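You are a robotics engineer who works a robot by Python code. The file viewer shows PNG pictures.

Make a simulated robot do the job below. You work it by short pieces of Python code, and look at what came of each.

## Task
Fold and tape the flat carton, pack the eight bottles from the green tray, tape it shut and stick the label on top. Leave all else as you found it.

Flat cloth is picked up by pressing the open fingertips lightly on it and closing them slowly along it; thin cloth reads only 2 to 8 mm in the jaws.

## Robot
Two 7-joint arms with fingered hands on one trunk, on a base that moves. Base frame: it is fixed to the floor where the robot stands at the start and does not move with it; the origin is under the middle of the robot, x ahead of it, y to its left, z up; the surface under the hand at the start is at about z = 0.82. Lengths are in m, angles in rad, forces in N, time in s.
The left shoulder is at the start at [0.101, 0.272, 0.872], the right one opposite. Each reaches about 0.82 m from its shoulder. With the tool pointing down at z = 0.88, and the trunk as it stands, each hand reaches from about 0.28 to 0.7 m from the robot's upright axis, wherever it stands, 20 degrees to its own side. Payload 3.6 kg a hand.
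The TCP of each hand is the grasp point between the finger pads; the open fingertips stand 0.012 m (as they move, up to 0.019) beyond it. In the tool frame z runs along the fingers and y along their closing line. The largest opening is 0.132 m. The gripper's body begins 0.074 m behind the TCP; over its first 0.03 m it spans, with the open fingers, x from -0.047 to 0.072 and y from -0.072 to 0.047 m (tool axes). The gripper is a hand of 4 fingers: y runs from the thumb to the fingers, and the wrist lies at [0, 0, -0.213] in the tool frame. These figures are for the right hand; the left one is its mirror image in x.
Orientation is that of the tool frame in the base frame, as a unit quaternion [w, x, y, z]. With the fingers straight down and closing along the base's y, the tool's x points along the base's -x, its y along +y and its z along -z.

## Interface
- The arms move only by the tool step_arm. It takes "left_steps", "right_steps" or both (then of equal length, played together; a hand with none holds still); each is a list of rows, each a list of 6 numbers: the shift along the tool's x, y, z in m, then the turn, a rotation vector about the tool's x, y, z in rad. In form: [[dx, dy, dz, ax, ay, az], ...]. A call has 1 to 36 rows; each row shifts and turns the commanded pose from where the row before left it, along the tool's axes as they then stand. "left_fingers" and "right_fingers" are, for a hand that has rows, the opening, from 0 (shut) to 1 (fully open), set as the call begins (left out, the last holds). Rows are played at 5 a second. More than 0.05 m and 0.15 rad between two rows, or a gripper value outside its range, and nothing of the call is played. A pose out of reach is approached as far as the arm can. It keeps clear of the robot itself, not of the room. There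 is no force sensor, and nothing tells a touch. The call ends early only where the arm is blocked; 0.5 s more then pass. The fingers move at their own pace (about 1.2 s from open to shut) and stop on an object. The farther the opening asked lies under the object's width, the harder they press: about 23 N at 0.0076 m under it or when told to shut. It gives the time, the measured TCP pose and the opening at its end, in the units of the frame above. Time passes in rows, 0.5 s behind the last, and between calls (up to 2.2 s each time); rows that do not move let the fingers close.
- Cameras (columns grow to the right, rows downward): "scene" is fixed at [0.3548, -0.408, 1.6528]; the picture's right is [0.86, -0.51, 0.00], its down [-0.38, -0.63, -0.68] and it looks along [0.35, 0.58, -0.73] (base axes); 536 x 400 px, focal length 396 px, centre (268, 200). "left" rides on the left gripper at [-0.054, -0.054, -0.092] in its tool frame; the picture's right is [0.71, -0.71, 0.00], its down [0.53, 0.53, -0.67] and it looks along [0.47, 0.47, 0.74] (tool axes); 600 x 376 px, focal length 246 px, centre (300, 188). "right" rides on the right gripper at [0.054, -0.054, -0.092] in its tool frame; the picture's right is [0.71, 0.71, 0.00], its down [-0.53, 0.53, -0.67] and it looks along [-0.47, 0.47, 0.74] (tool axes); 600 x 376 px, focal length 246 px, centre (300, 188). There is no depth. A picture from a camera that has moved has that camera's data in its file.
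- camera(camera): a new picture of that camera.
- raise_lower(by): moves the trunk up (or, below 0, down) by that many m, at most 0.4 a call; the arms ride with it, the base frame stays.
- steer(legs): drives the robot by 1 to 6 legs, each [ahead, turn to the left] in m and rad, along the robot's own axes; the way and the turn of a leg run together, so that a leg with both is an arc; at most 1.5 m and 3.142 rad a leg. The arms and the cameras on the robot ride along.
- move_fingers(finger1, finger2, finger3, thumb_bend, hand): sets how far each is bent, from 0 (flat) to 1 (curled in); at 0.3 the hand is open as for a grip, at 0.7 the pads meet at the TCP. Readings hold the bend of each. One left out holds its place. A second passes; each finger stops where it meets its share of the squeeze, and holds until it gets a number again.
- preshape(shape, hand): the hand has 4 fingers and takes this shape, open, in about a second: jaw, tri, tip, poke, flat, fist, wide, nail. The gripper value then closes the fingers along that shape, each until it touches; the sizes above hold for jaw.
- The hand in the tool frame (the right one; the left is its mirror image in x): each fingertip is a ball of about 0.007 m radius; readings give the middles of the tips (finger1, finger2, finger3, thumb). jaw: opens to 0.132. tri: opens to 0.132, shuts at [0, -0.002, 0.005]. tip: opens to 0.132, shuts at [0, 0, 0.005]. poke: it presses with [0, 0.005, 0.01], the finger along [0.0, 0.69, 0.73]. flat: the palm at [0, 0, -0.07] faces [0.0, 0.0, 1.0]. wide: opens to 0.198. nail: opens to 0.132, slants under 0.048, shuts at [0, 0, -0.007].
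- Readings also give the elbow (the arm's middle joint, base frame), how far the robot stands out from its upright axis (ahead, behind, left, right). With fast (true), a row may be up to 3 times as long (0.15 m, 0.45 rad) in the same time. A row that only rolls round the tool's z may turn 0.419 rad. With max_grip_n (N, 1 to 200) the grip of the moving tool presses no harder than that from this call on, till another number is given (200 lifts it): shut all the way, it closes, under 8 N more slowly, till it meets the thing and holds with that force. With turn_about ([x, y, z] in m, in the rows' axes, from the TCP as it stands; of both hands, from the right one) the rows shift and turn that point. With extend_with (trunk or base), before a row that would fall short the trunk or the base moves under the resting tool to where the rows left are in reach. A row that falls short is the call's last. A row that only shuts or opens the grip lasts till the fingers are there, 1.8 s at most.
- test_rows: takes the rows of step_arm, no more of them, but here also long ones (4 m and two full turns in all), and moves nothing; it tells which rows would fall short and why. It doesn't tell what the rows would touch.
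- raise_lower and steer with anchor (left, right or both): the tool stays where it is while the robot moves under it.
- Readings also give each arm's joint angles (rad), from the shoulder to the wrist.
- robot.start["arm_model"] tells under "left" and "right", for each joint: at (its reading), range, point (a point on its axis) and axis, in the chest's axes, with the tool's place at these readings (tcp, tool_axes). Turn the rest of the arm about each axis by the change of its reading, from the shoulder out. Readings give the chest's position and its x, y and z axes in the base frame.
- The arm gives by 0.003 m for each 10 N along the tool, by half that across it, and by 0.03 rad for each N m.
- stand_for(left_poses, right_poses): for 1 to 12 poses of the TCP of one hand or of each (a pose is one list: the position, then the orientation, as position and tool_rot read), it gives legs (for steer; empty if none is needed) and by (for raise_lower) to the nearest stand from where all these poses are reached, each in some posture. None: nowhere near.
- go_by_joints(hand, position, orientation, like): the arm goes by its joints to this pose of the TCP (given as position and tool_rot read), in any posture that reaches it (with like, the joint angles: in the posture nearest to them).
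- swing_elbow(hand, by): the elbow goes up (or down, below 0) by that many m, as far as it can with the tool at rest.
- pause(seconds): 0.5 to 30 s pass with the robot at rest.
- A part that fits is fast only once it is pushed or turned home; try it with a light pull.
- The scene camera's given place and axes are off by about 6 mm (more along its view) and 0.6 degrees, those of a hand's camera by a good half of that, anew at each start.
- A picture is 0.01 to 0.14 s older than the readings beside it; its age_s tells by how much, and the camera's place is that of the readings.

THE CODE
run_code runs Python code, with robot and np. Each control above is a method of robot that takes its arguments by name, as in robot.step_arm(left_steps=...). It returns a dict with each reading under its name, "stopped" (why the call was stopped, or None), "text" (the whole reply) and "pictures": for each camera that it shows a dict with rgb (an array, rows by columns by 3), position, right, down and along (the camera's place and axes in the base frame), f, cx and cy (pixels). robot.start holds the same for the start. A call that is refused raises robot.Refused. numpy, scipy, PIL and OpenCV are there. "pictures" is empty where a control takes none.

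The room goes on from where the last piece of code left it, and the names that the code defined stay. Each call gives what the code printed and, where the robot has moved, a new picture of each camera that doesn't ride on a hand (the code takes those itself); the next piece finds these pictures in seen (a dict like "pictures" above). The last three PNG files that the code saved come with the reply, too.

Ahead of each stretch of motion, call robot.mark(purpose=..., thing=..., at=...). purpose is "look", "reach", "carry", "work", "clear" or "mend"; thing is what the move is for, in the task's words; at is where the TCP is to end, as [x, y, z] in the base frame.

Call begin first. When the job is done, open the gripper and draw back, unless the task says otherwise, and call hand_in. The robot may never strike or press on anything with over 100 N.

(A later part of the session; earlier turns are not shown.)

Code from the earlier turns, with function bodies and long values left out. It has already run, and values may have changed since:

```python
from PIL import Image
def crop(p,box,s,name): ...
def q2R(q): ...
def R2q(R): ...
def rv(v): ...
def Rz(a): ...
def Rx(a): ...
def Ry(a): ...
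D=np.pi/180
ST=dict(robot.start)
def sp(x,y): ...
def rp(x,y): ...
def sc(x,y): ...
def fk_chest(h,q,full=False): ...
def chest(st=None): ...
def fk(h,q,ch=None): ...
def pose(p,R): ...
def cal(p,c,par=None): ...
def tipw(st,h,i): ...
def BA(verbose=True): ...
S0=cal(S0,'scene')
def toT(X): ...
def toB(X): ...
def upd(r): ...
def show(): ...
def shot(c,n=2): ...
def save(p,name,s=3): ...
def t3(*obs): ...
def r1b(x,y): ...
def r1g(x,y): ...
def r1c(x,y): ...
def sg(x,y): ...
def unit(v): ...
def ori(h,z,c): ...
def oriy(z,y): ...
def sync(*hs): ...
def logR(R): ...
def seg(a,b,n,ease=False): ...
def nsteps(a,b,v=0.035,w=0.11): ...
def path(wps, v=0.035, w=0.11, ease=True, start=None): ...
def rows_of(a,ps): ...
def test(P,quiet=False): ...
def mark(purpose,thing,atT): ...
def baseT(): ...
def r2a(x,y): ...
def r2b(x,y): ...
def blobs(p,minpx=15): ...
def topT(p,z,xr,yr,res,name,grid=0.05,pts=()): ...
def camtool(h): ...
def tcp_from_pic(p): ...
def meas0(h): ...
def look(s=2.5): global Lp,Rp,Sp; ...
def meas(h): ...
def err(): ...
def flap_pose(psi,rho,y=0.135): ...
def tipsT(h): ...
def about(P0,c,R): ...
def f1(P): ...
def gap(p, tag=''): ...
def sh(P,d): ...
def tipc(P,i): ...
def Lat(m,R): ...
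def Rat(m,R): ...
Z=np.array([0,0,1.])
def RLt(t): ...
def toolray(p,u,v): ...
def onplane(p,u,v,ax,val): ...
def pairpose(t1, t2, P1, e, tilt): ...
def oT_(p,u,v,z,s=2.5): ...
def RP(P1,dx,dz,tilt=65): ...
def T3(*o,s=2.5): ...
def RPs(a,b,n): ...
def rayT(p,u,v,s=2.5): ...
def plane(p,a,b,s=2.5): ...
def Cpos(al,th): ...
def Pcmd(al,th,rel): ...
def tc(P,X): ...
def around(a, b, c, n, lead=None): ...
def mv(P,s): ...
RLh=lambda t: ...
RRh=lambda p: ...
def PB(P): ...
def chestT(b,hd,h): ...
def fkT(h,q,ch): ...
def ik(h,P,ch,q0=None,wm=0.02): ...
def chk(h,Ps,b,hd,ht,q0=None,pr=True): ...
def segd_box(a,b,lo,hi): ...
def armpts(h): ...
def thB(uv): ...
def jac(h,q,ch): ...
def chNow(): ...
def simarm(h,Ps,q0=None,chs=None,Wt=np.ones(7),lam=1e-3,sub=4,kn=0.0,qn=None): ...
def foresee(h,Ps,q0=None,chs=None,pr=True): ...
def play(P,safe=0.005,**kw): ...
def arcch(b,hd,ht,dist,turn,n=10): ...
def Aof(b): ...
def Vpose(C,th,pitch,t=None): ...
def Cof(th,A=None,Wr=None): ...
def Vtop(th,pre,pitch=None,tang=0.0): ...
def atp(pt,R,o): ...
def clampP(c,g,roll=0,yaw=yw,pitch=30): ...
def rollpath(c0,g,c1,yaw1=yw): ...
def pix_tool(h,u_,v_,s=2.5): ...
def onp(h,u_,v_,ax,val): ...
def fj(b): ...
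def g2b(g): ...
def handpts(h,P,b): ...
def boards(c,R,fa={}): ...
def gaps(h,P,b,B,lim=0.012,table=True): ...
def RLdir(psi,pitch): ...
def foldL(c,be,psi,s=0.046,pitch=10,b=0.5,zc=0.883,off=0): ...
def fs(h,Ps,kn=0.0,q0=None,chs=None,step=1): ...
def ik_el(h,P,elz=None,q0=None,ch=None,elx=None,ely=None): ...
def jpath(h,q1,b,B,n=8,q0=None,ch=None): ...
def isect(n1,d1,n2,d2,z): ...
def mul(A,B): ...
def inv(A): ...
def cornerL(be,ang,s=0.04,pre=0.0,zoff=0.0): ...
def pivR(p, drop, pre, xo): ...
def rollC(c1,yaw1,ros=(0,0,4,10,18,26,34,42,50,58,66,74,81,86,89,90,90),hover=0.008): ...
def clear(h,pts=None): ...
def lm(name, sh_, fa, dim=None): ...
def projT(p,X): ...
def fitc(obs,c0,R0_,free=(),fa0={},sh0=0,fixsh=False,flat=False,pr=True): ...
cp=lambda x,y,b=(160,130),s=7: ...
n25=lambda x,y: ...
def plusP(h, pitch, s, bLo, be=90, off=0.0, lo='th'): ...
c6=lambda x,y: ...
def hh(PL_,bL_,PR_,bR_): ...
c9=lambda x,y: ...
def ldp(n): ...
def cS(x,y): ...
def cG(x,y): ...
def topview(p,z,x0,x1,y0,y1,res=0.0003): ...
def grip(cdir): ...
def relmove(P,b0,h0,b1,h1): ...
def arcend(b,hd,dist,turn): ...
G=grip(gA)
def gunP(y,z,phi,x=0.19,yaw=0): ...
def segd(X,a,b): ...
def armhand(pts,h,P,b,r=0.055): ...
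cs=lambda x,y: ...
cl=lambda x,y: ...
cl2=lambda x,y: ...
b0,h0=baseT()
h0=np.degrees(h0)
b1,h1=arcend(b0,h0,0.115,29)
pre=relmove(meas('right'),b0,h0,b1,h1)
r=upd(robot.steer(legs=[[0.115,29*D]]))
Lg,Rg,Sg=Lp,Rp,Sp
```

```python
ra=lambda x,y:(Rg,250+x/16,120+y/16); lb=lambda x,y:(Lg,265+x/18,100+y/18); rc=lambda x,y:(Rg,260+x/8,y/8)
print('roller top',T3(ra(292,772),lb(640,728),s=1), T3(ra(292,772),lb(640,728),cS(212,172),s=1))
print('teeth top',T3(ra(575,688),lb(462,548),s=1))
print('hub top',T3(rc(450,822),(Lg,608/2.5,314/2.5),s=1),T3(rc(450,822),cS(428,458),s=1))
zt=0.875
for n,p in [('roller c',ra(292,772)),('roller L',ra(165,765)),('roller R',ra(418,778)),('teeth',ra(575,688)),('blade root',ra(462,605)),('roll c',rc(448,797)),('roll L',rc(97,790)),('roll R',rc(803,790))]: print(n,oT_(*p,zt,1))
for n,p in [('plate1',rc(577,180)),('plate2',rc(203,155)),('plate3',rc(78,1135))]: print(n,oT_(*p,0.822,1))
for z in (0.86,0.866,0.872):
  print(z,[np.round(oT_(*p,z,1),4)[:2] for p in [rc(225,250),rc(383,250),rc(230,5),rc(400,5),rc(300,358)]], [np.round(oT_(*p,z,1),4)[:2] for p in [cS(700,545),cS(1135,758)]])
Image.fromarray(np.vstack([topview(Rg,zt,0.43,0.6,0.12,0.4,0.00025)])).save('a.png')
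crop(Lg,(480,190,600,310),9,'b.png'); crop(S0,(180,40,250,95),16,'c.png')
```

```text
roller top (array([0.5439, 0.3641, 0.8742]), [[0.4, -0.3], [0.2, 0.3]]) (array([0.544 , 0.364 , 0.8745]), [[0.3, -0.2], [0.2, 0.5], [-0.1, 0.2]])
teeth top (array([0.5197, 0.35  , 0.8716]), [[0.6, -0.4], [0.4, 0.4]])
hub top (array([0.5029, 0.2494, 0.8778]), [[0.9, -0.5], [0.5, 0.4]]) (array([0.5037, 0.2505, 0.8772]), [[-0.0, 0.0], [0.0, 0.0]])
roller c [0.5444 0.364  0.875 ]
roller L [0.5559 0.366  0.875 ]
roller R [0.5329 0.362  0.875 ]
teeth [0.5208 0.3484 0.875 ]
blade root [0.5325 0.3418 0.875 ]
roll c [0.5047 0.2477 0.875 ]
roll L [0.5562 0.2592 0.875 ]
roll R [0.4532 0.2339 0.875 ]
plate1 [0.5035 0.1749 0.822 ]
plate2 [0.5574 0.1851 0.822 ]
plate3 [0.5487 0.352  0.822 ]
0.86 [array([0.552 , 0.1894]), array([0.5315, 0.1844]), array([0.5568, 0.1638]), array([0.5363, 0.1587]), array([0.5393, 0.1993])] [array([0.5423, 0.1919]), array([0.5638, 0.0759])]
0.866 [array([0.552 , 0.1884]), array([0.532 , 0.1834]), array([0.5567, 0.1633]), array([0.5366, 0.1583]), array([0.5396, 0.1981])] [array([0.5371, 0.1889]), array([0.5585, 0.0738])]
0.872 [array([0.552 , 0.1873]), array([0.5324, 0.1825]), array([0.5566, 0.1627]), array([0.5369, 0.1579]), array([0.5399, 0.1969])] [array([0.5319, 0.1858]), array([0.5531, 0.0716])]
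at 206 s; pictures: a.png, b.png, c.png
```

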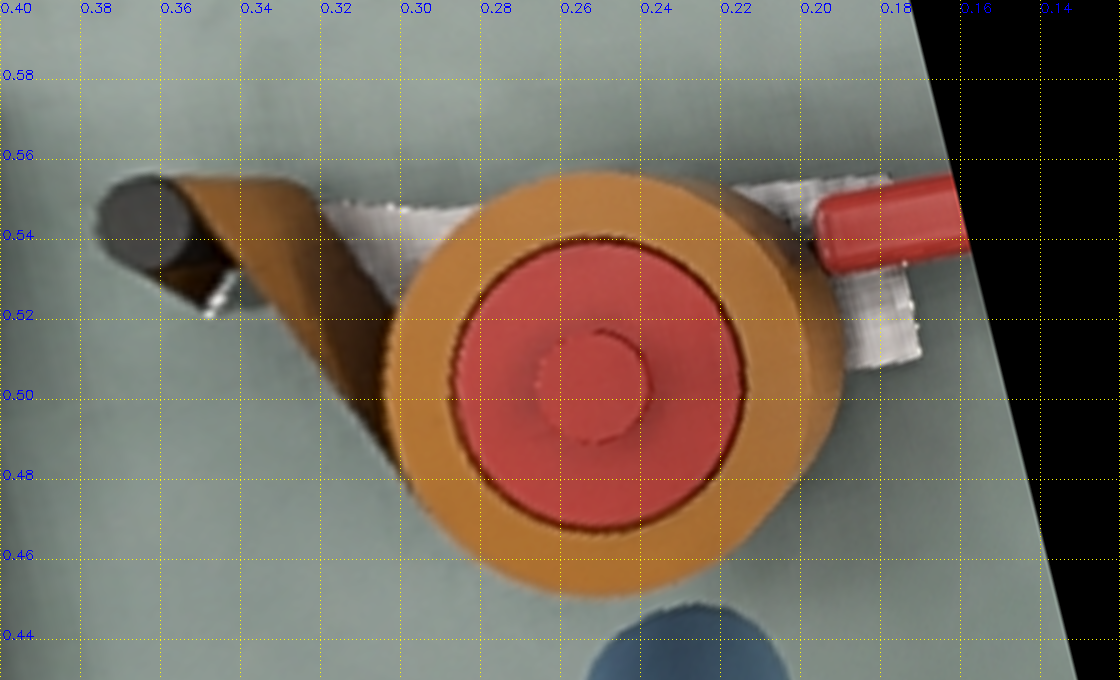

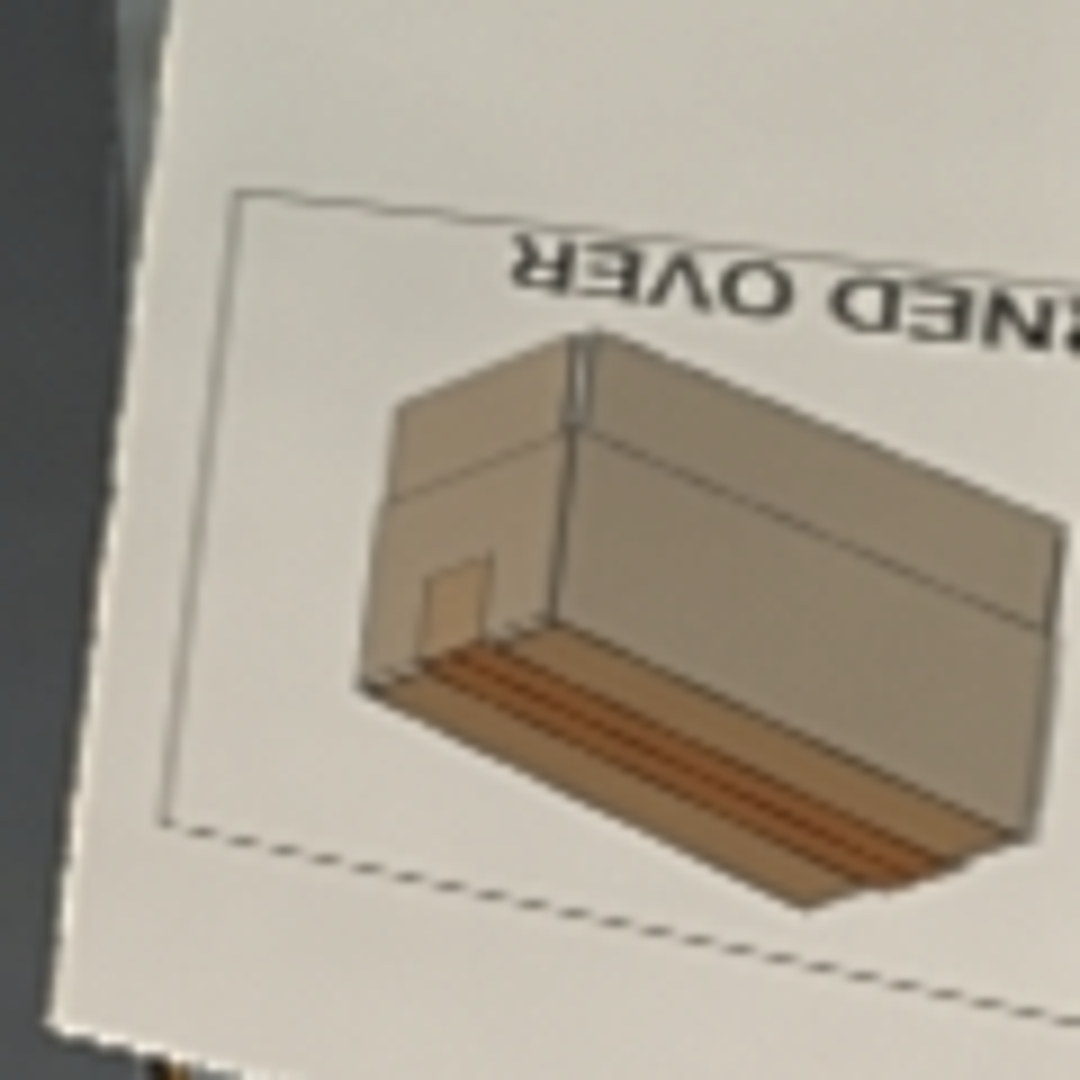

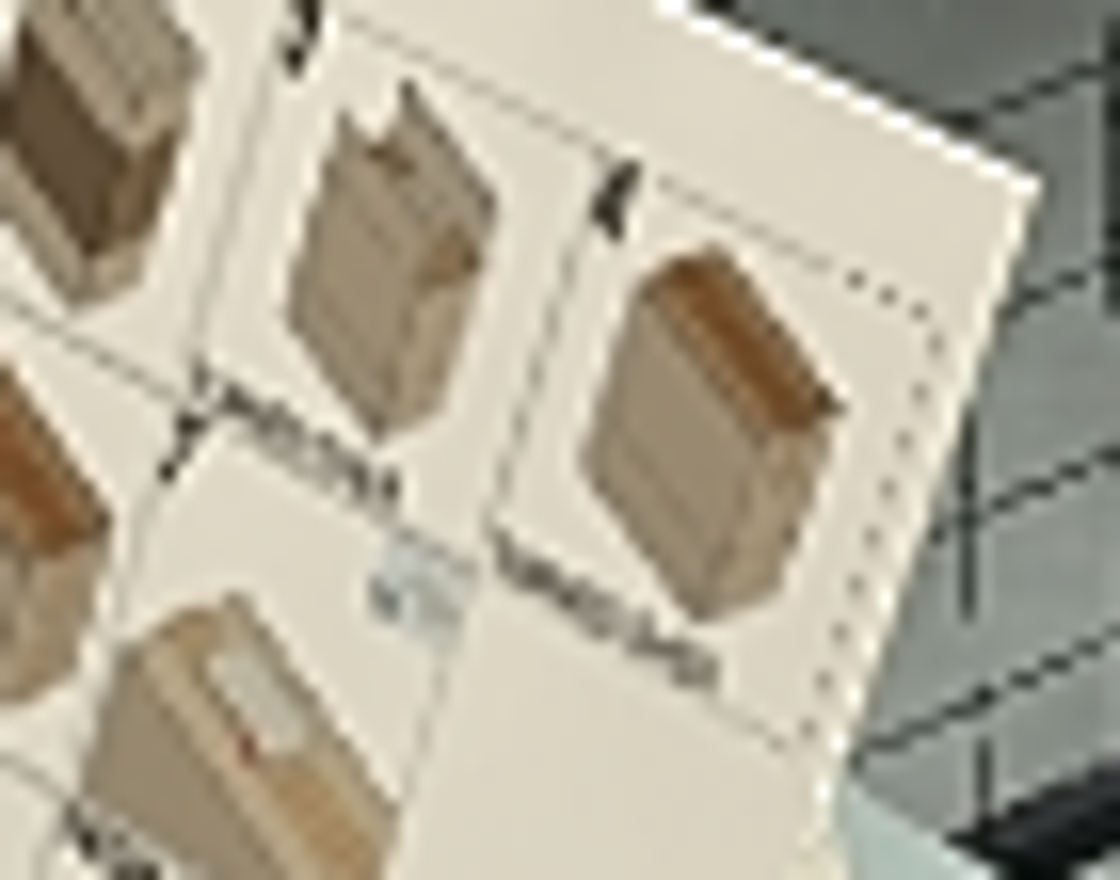

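```python
gA=unit(np.array([0.194,-0.981,0])); gB=np.cross([0,0,-1.],gA); gO=np.array([0.5442,0.364,0.8485])
GF0=(gO,np.stack([gA,gB,[0,0,-1.]],1))
G=(gO+gA*0.207+gB*0.0367+Z*0.005,ori('right',[0,0,-1],gA)); print(G[0])
mark('reach','tape gun',G[0])
play(path({'right':[sh(G,[0,0,0.065])]},v=0.03),right_fingers=0.52); err(); look()
```

```text
[0.5484 0.1538 0.8535]
  right elbow z 1.190..1.253 end [0.28 0.07 1.19] q [ 1.38  1.19 -1.64  0.84 -1.2   1.33  0.99] min|q6| 1.33 margin 0.41 (j6) err 0.000 {}
left pos [0.2968 0.5272 1.1177] err mm [ 0.2 -0.3  0.2] rot err [ 0.    -0.    -0.001] w 0.0362 bend [0.46, 0.47, 0.46, 0.84] q [ 2.2   0.27 -1.96  0.93 -0.34  1.06  2.34] elb z 1.3334
right pos [0.5471 0.153  0.9174] err mm [-1.2 -0.8 -1.1] rot err [-0.001  0.001  0.001] w 0.068 bend [0.49, 0.49, 0.49, 0.49] q [ 1.38  1.2  -1.64  0.84 -1.21  1.33  0.99] elb z 1.1886
at 208 s; pictures: scene, a.png, b.png, c.png
```

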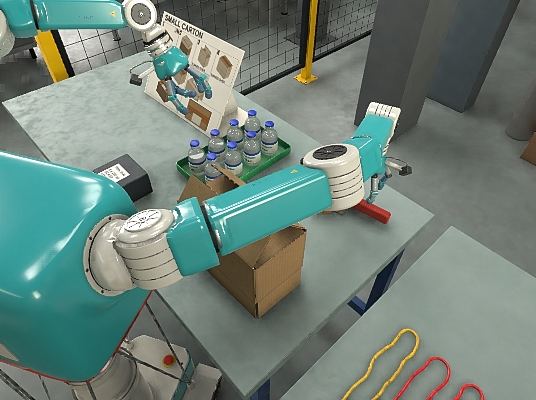

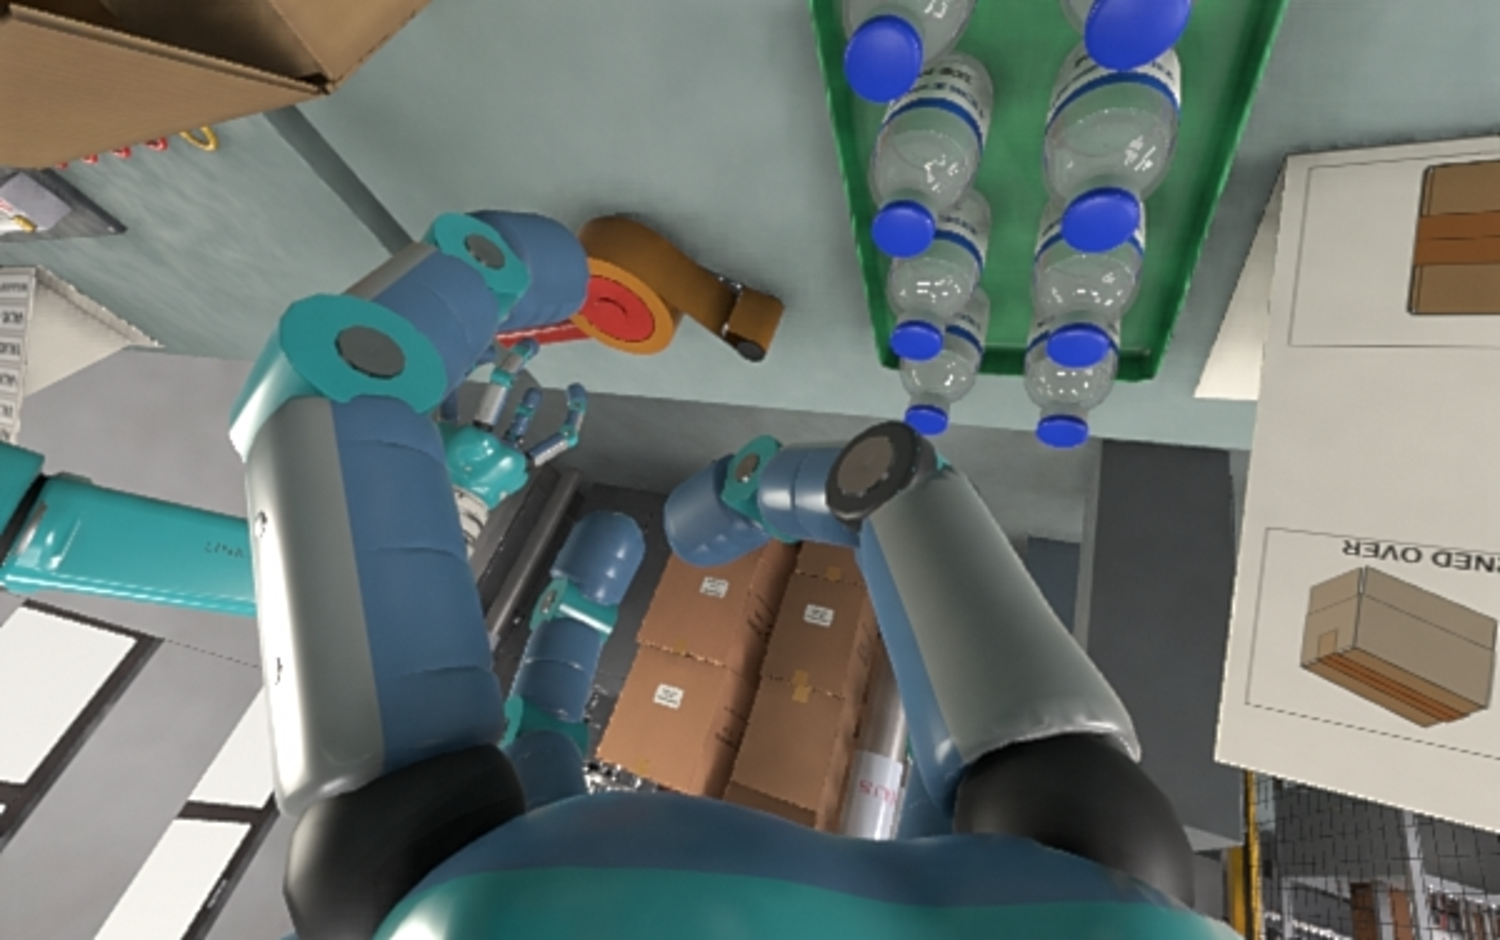

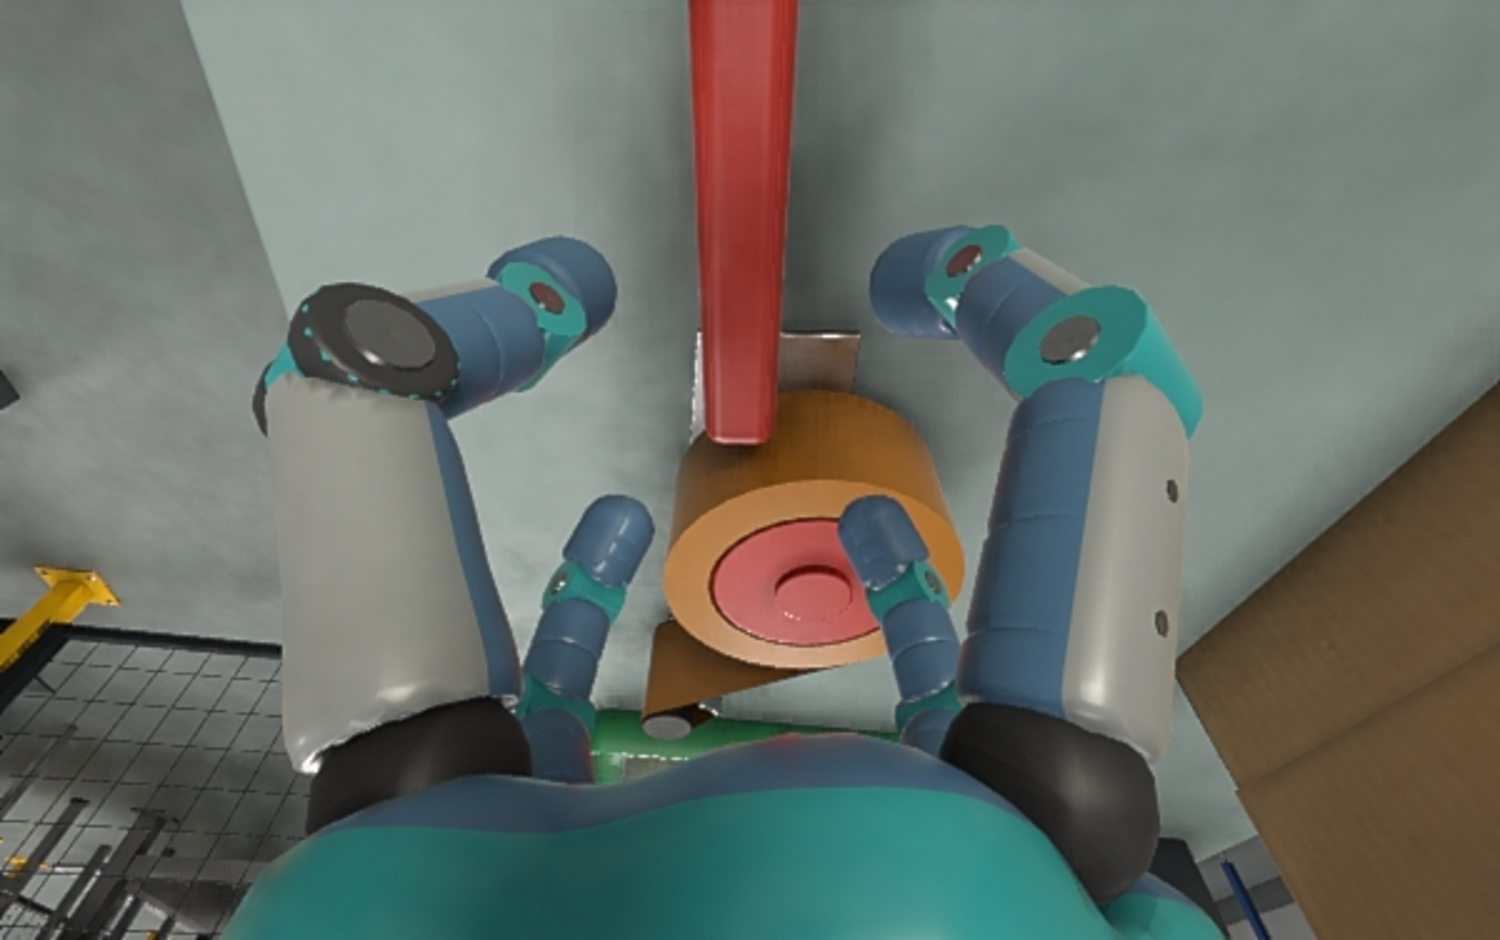

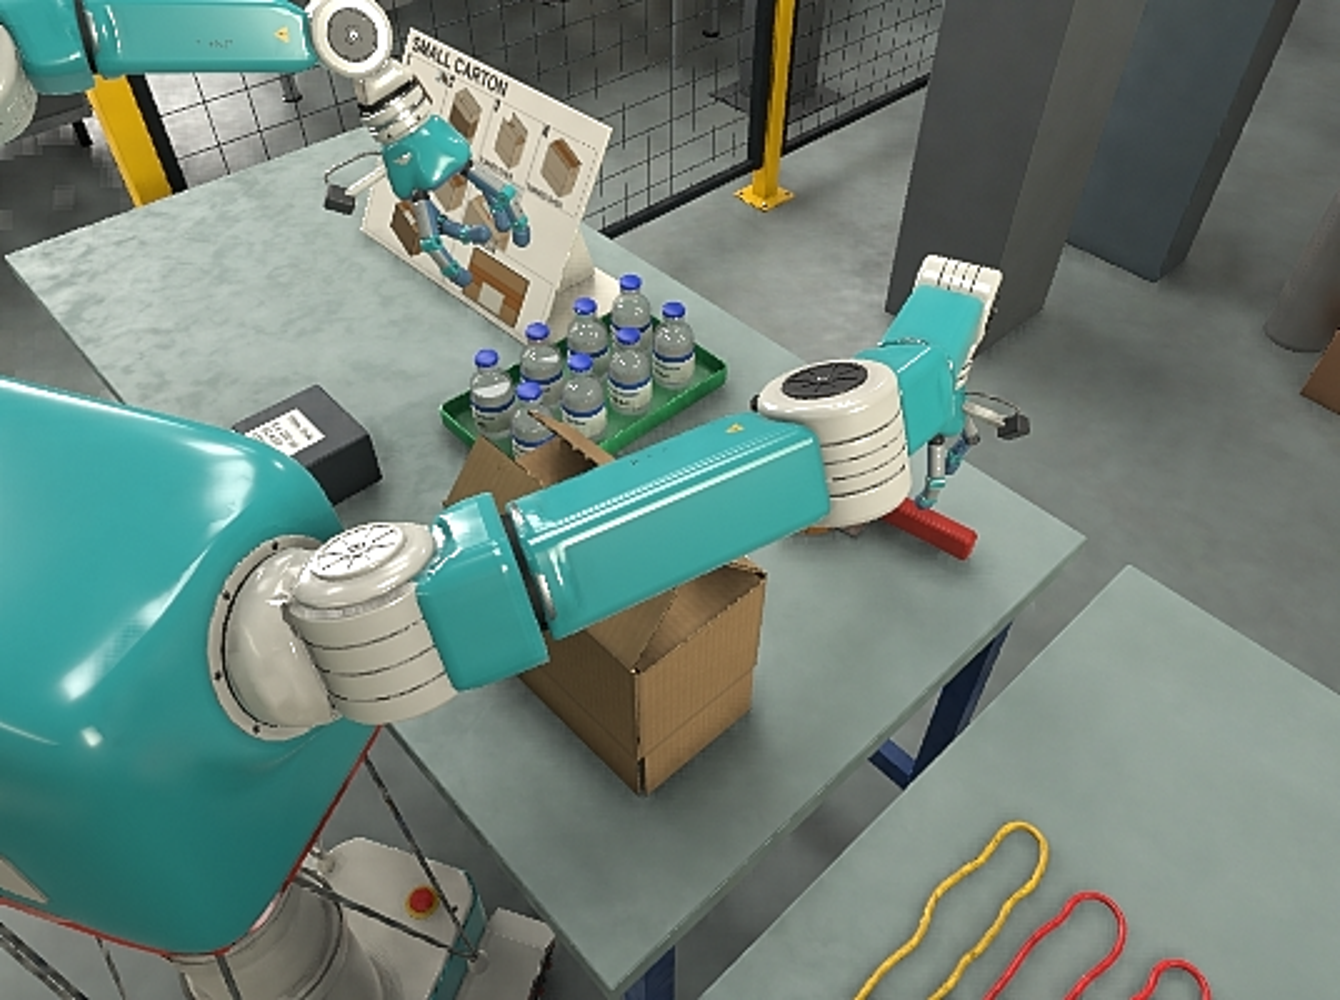

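```python
Gc=sh(G,[0.001,0.0005,0.001])
play(path({'right':[Gc]},v=0.017)); 
play({'right':[Gc]*2},right_fingers=0.0); err(); print(np.round((tipsT('right')-gO)@GF0[1],4)); look(); Rgrip0=Rp
```

```text
right elbow z 1.152..1.182 end [0.28 0.08 1.15] q [ 1.26  1.1  -1.62  0.74 -1.19  1.24  0.95] min|q6| 1.24 margin 0.70 (j6) err 0.000 {}
  right elbow z 1.152..1.152 end [0.28 0.08 1.15] q [ 1.26  1.1  -1.62  0.74 -1.19  1.24  0.95] min|q6| 1.24 margin 0.70 (j4) err 0.000 {}
left pos [0.297  0.5277 1.1175] err mm [ 0.4  0.2 -0.1] rot err [-0.  0.  0.] w 0.0358 bend [0.46, 0.47, 0.46, 0.85] q [ 2.2   0.27 -1.96  0.93 -0.34  1.06  2.34] elb z 1.3334
right pos [0.5499 0.1539 0.8527] err mm [ 0.6 -0.4 -1.8] rot err [-0.002  0.003 -0.001] w 0.0302 bend [0.61, 0.62, 0.62, 0.61] q [ 1.26  1.1  -1.62  0.75 -1.19  1.24  0.95] elb z 1.1544
[[ 0.2229  0.05    0.0003]
 [ 0.1926  0.0505 -0.0004]
 [ 0.1928  0.02    0.0018]
 [ 0.2208  0.0216 -0.0003]]
at 212 s; pictures: scene, a.png, b.png, c.png
```

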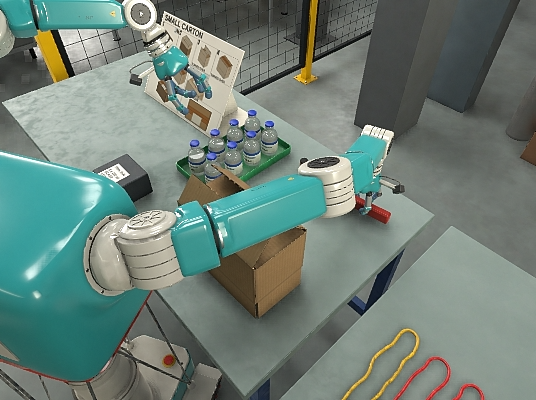

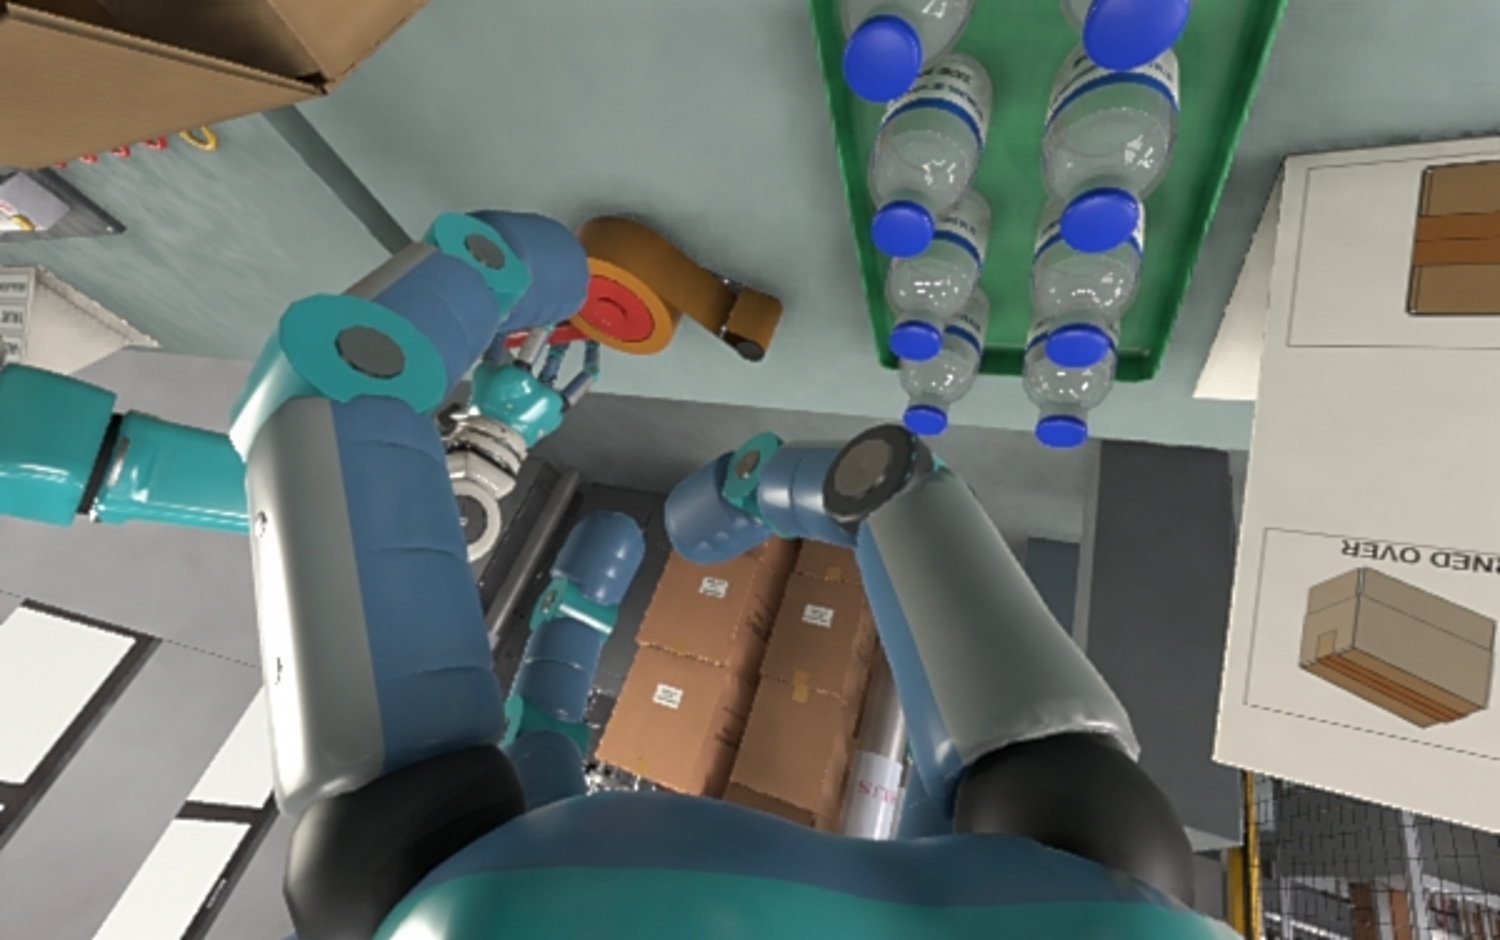

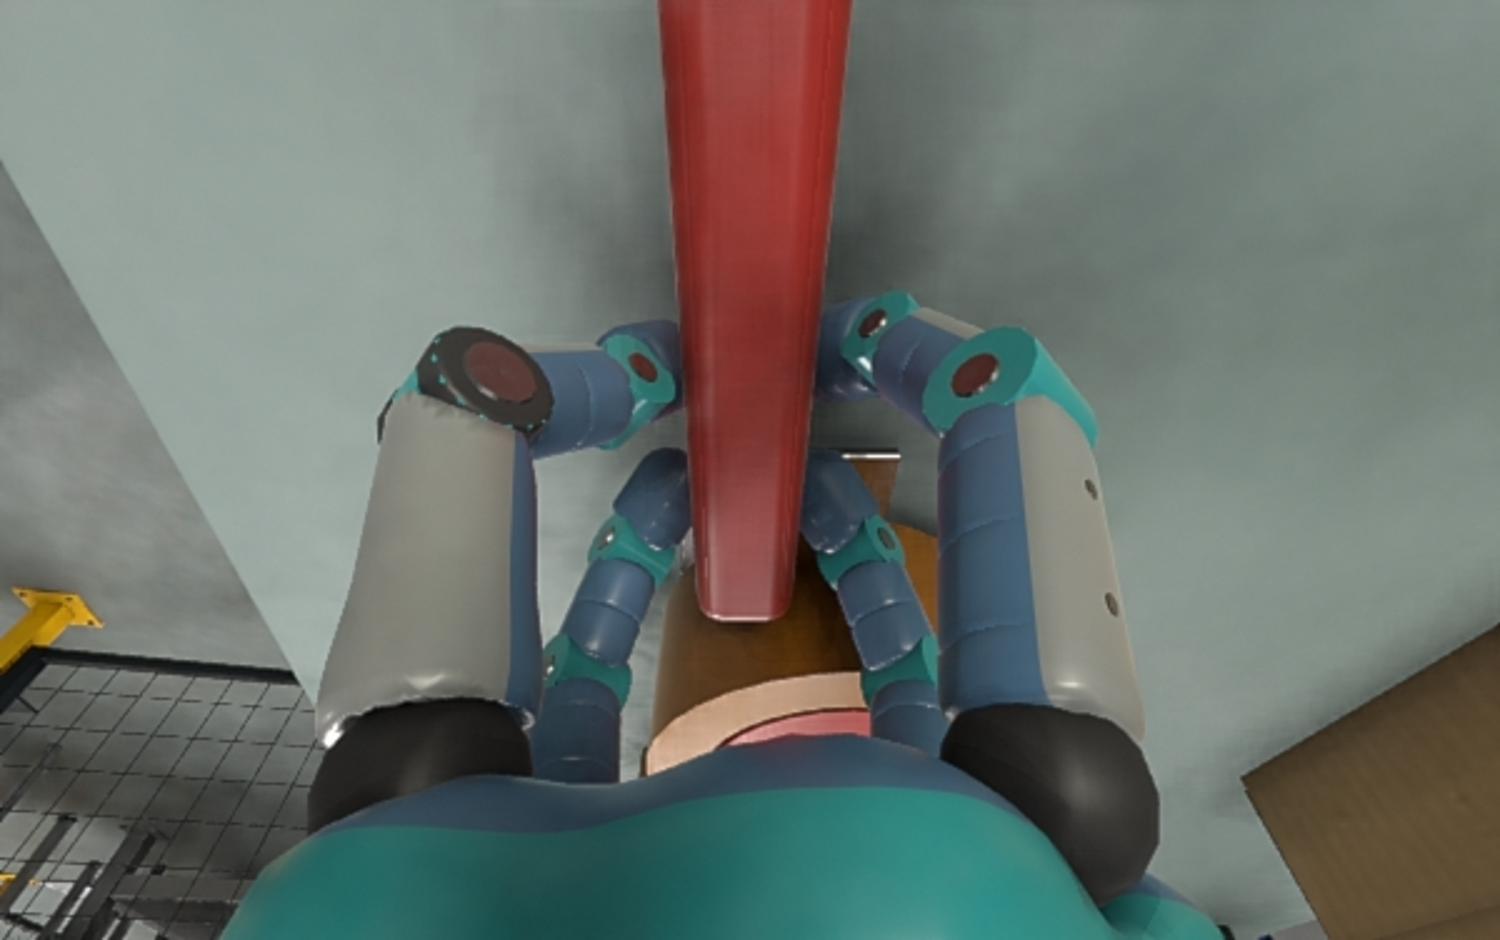

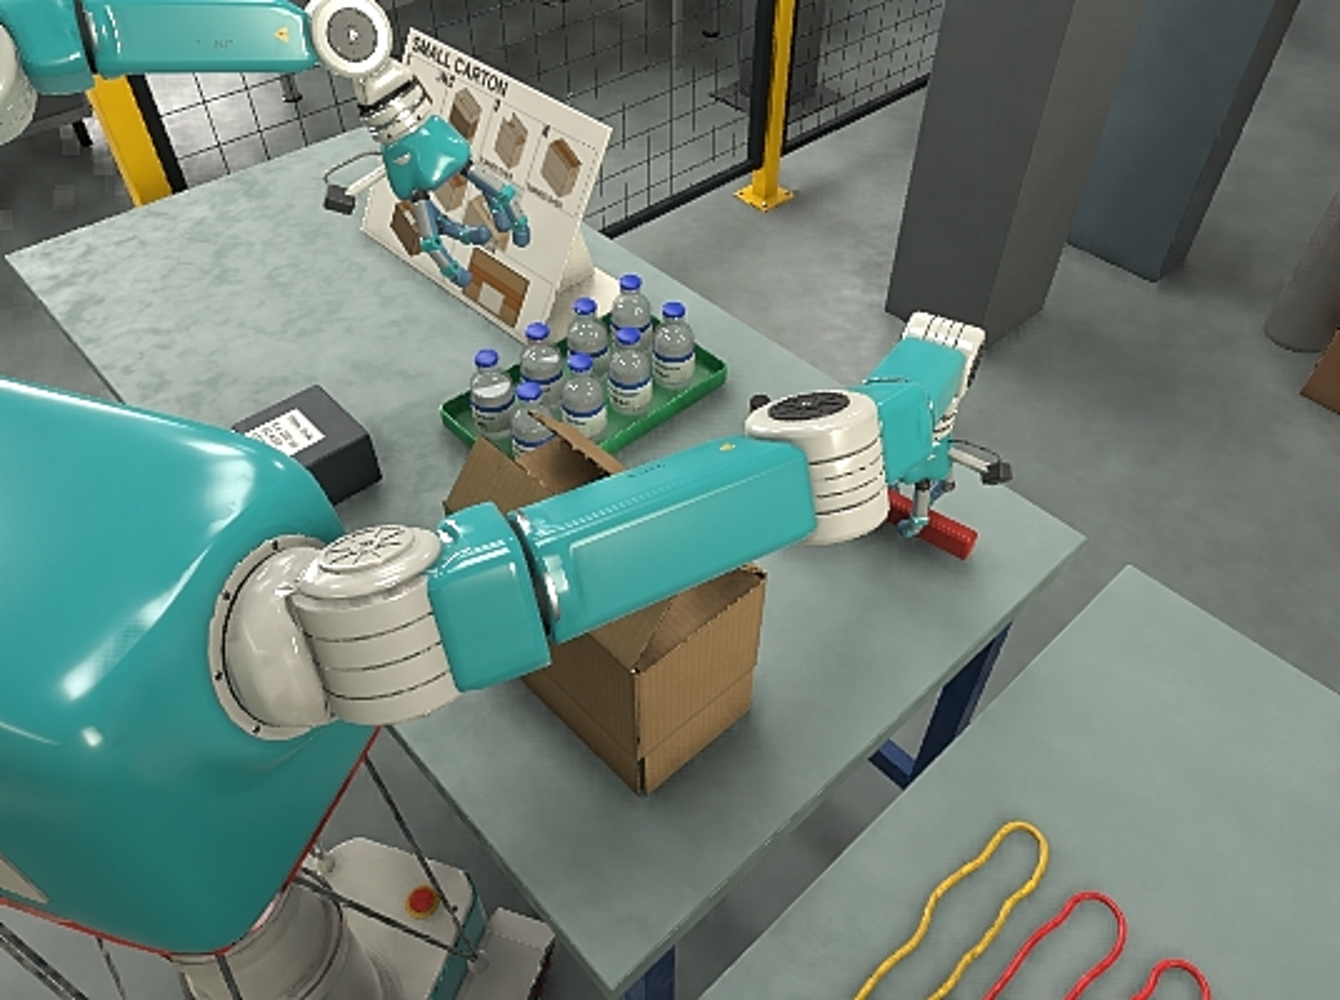

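```python
Ggrip=meas('right'); G2T=mul(inv(GF0),Ggrip)
mark('carry','tape gun',Gc[0]+[0,0,0.03])
play({'right':seg(Gc,sh(Gc,[0,0,0.03]),4,True)}); err(); print(np.round(np.array(ST['right_fingertips']),4)); look()
```

```text
right elbow z 1.156..1.170 end [0.28 0.08 1.17] q [ 1.31  1.15 -1.62  0.8  -1.21  1.28  0.97] min|q6| 1.24 margin 0.72 (j4) err 0.000 {}
left pos [0.2976 0.5277 1.1176] err mm [1.  0.2 0.1] rot err [-0.    -0.001 -0.   ] w 0.0355 bend [0.46, 0.47, 0.46, 0.87] q [ 2.2   0.27 -1.96  0.93 -0.34  1.06  2.34] elb z 1.3334
right pos [0.5501 0.153  0.8847] err mm [ 0.7 -1.4  0.2] rot err [-0.004  0.     0.001] w 0.0306 bend [0.61, 0.61, 0.62, 0.61] q [ 1.32  1.15 -1.62  0.8  -1.21  1.29  0.97] elb z 1.1705
[[ 0.0216 -0.0006  0.0046]
 [ 0.0002  0.0212  0.0049]
 [-0.0197  0.0001  0.0054]
 [ 0.     -0.0192  0.0039]]
at 213 s; pictures: scene, a.png, b.png, c.png
```

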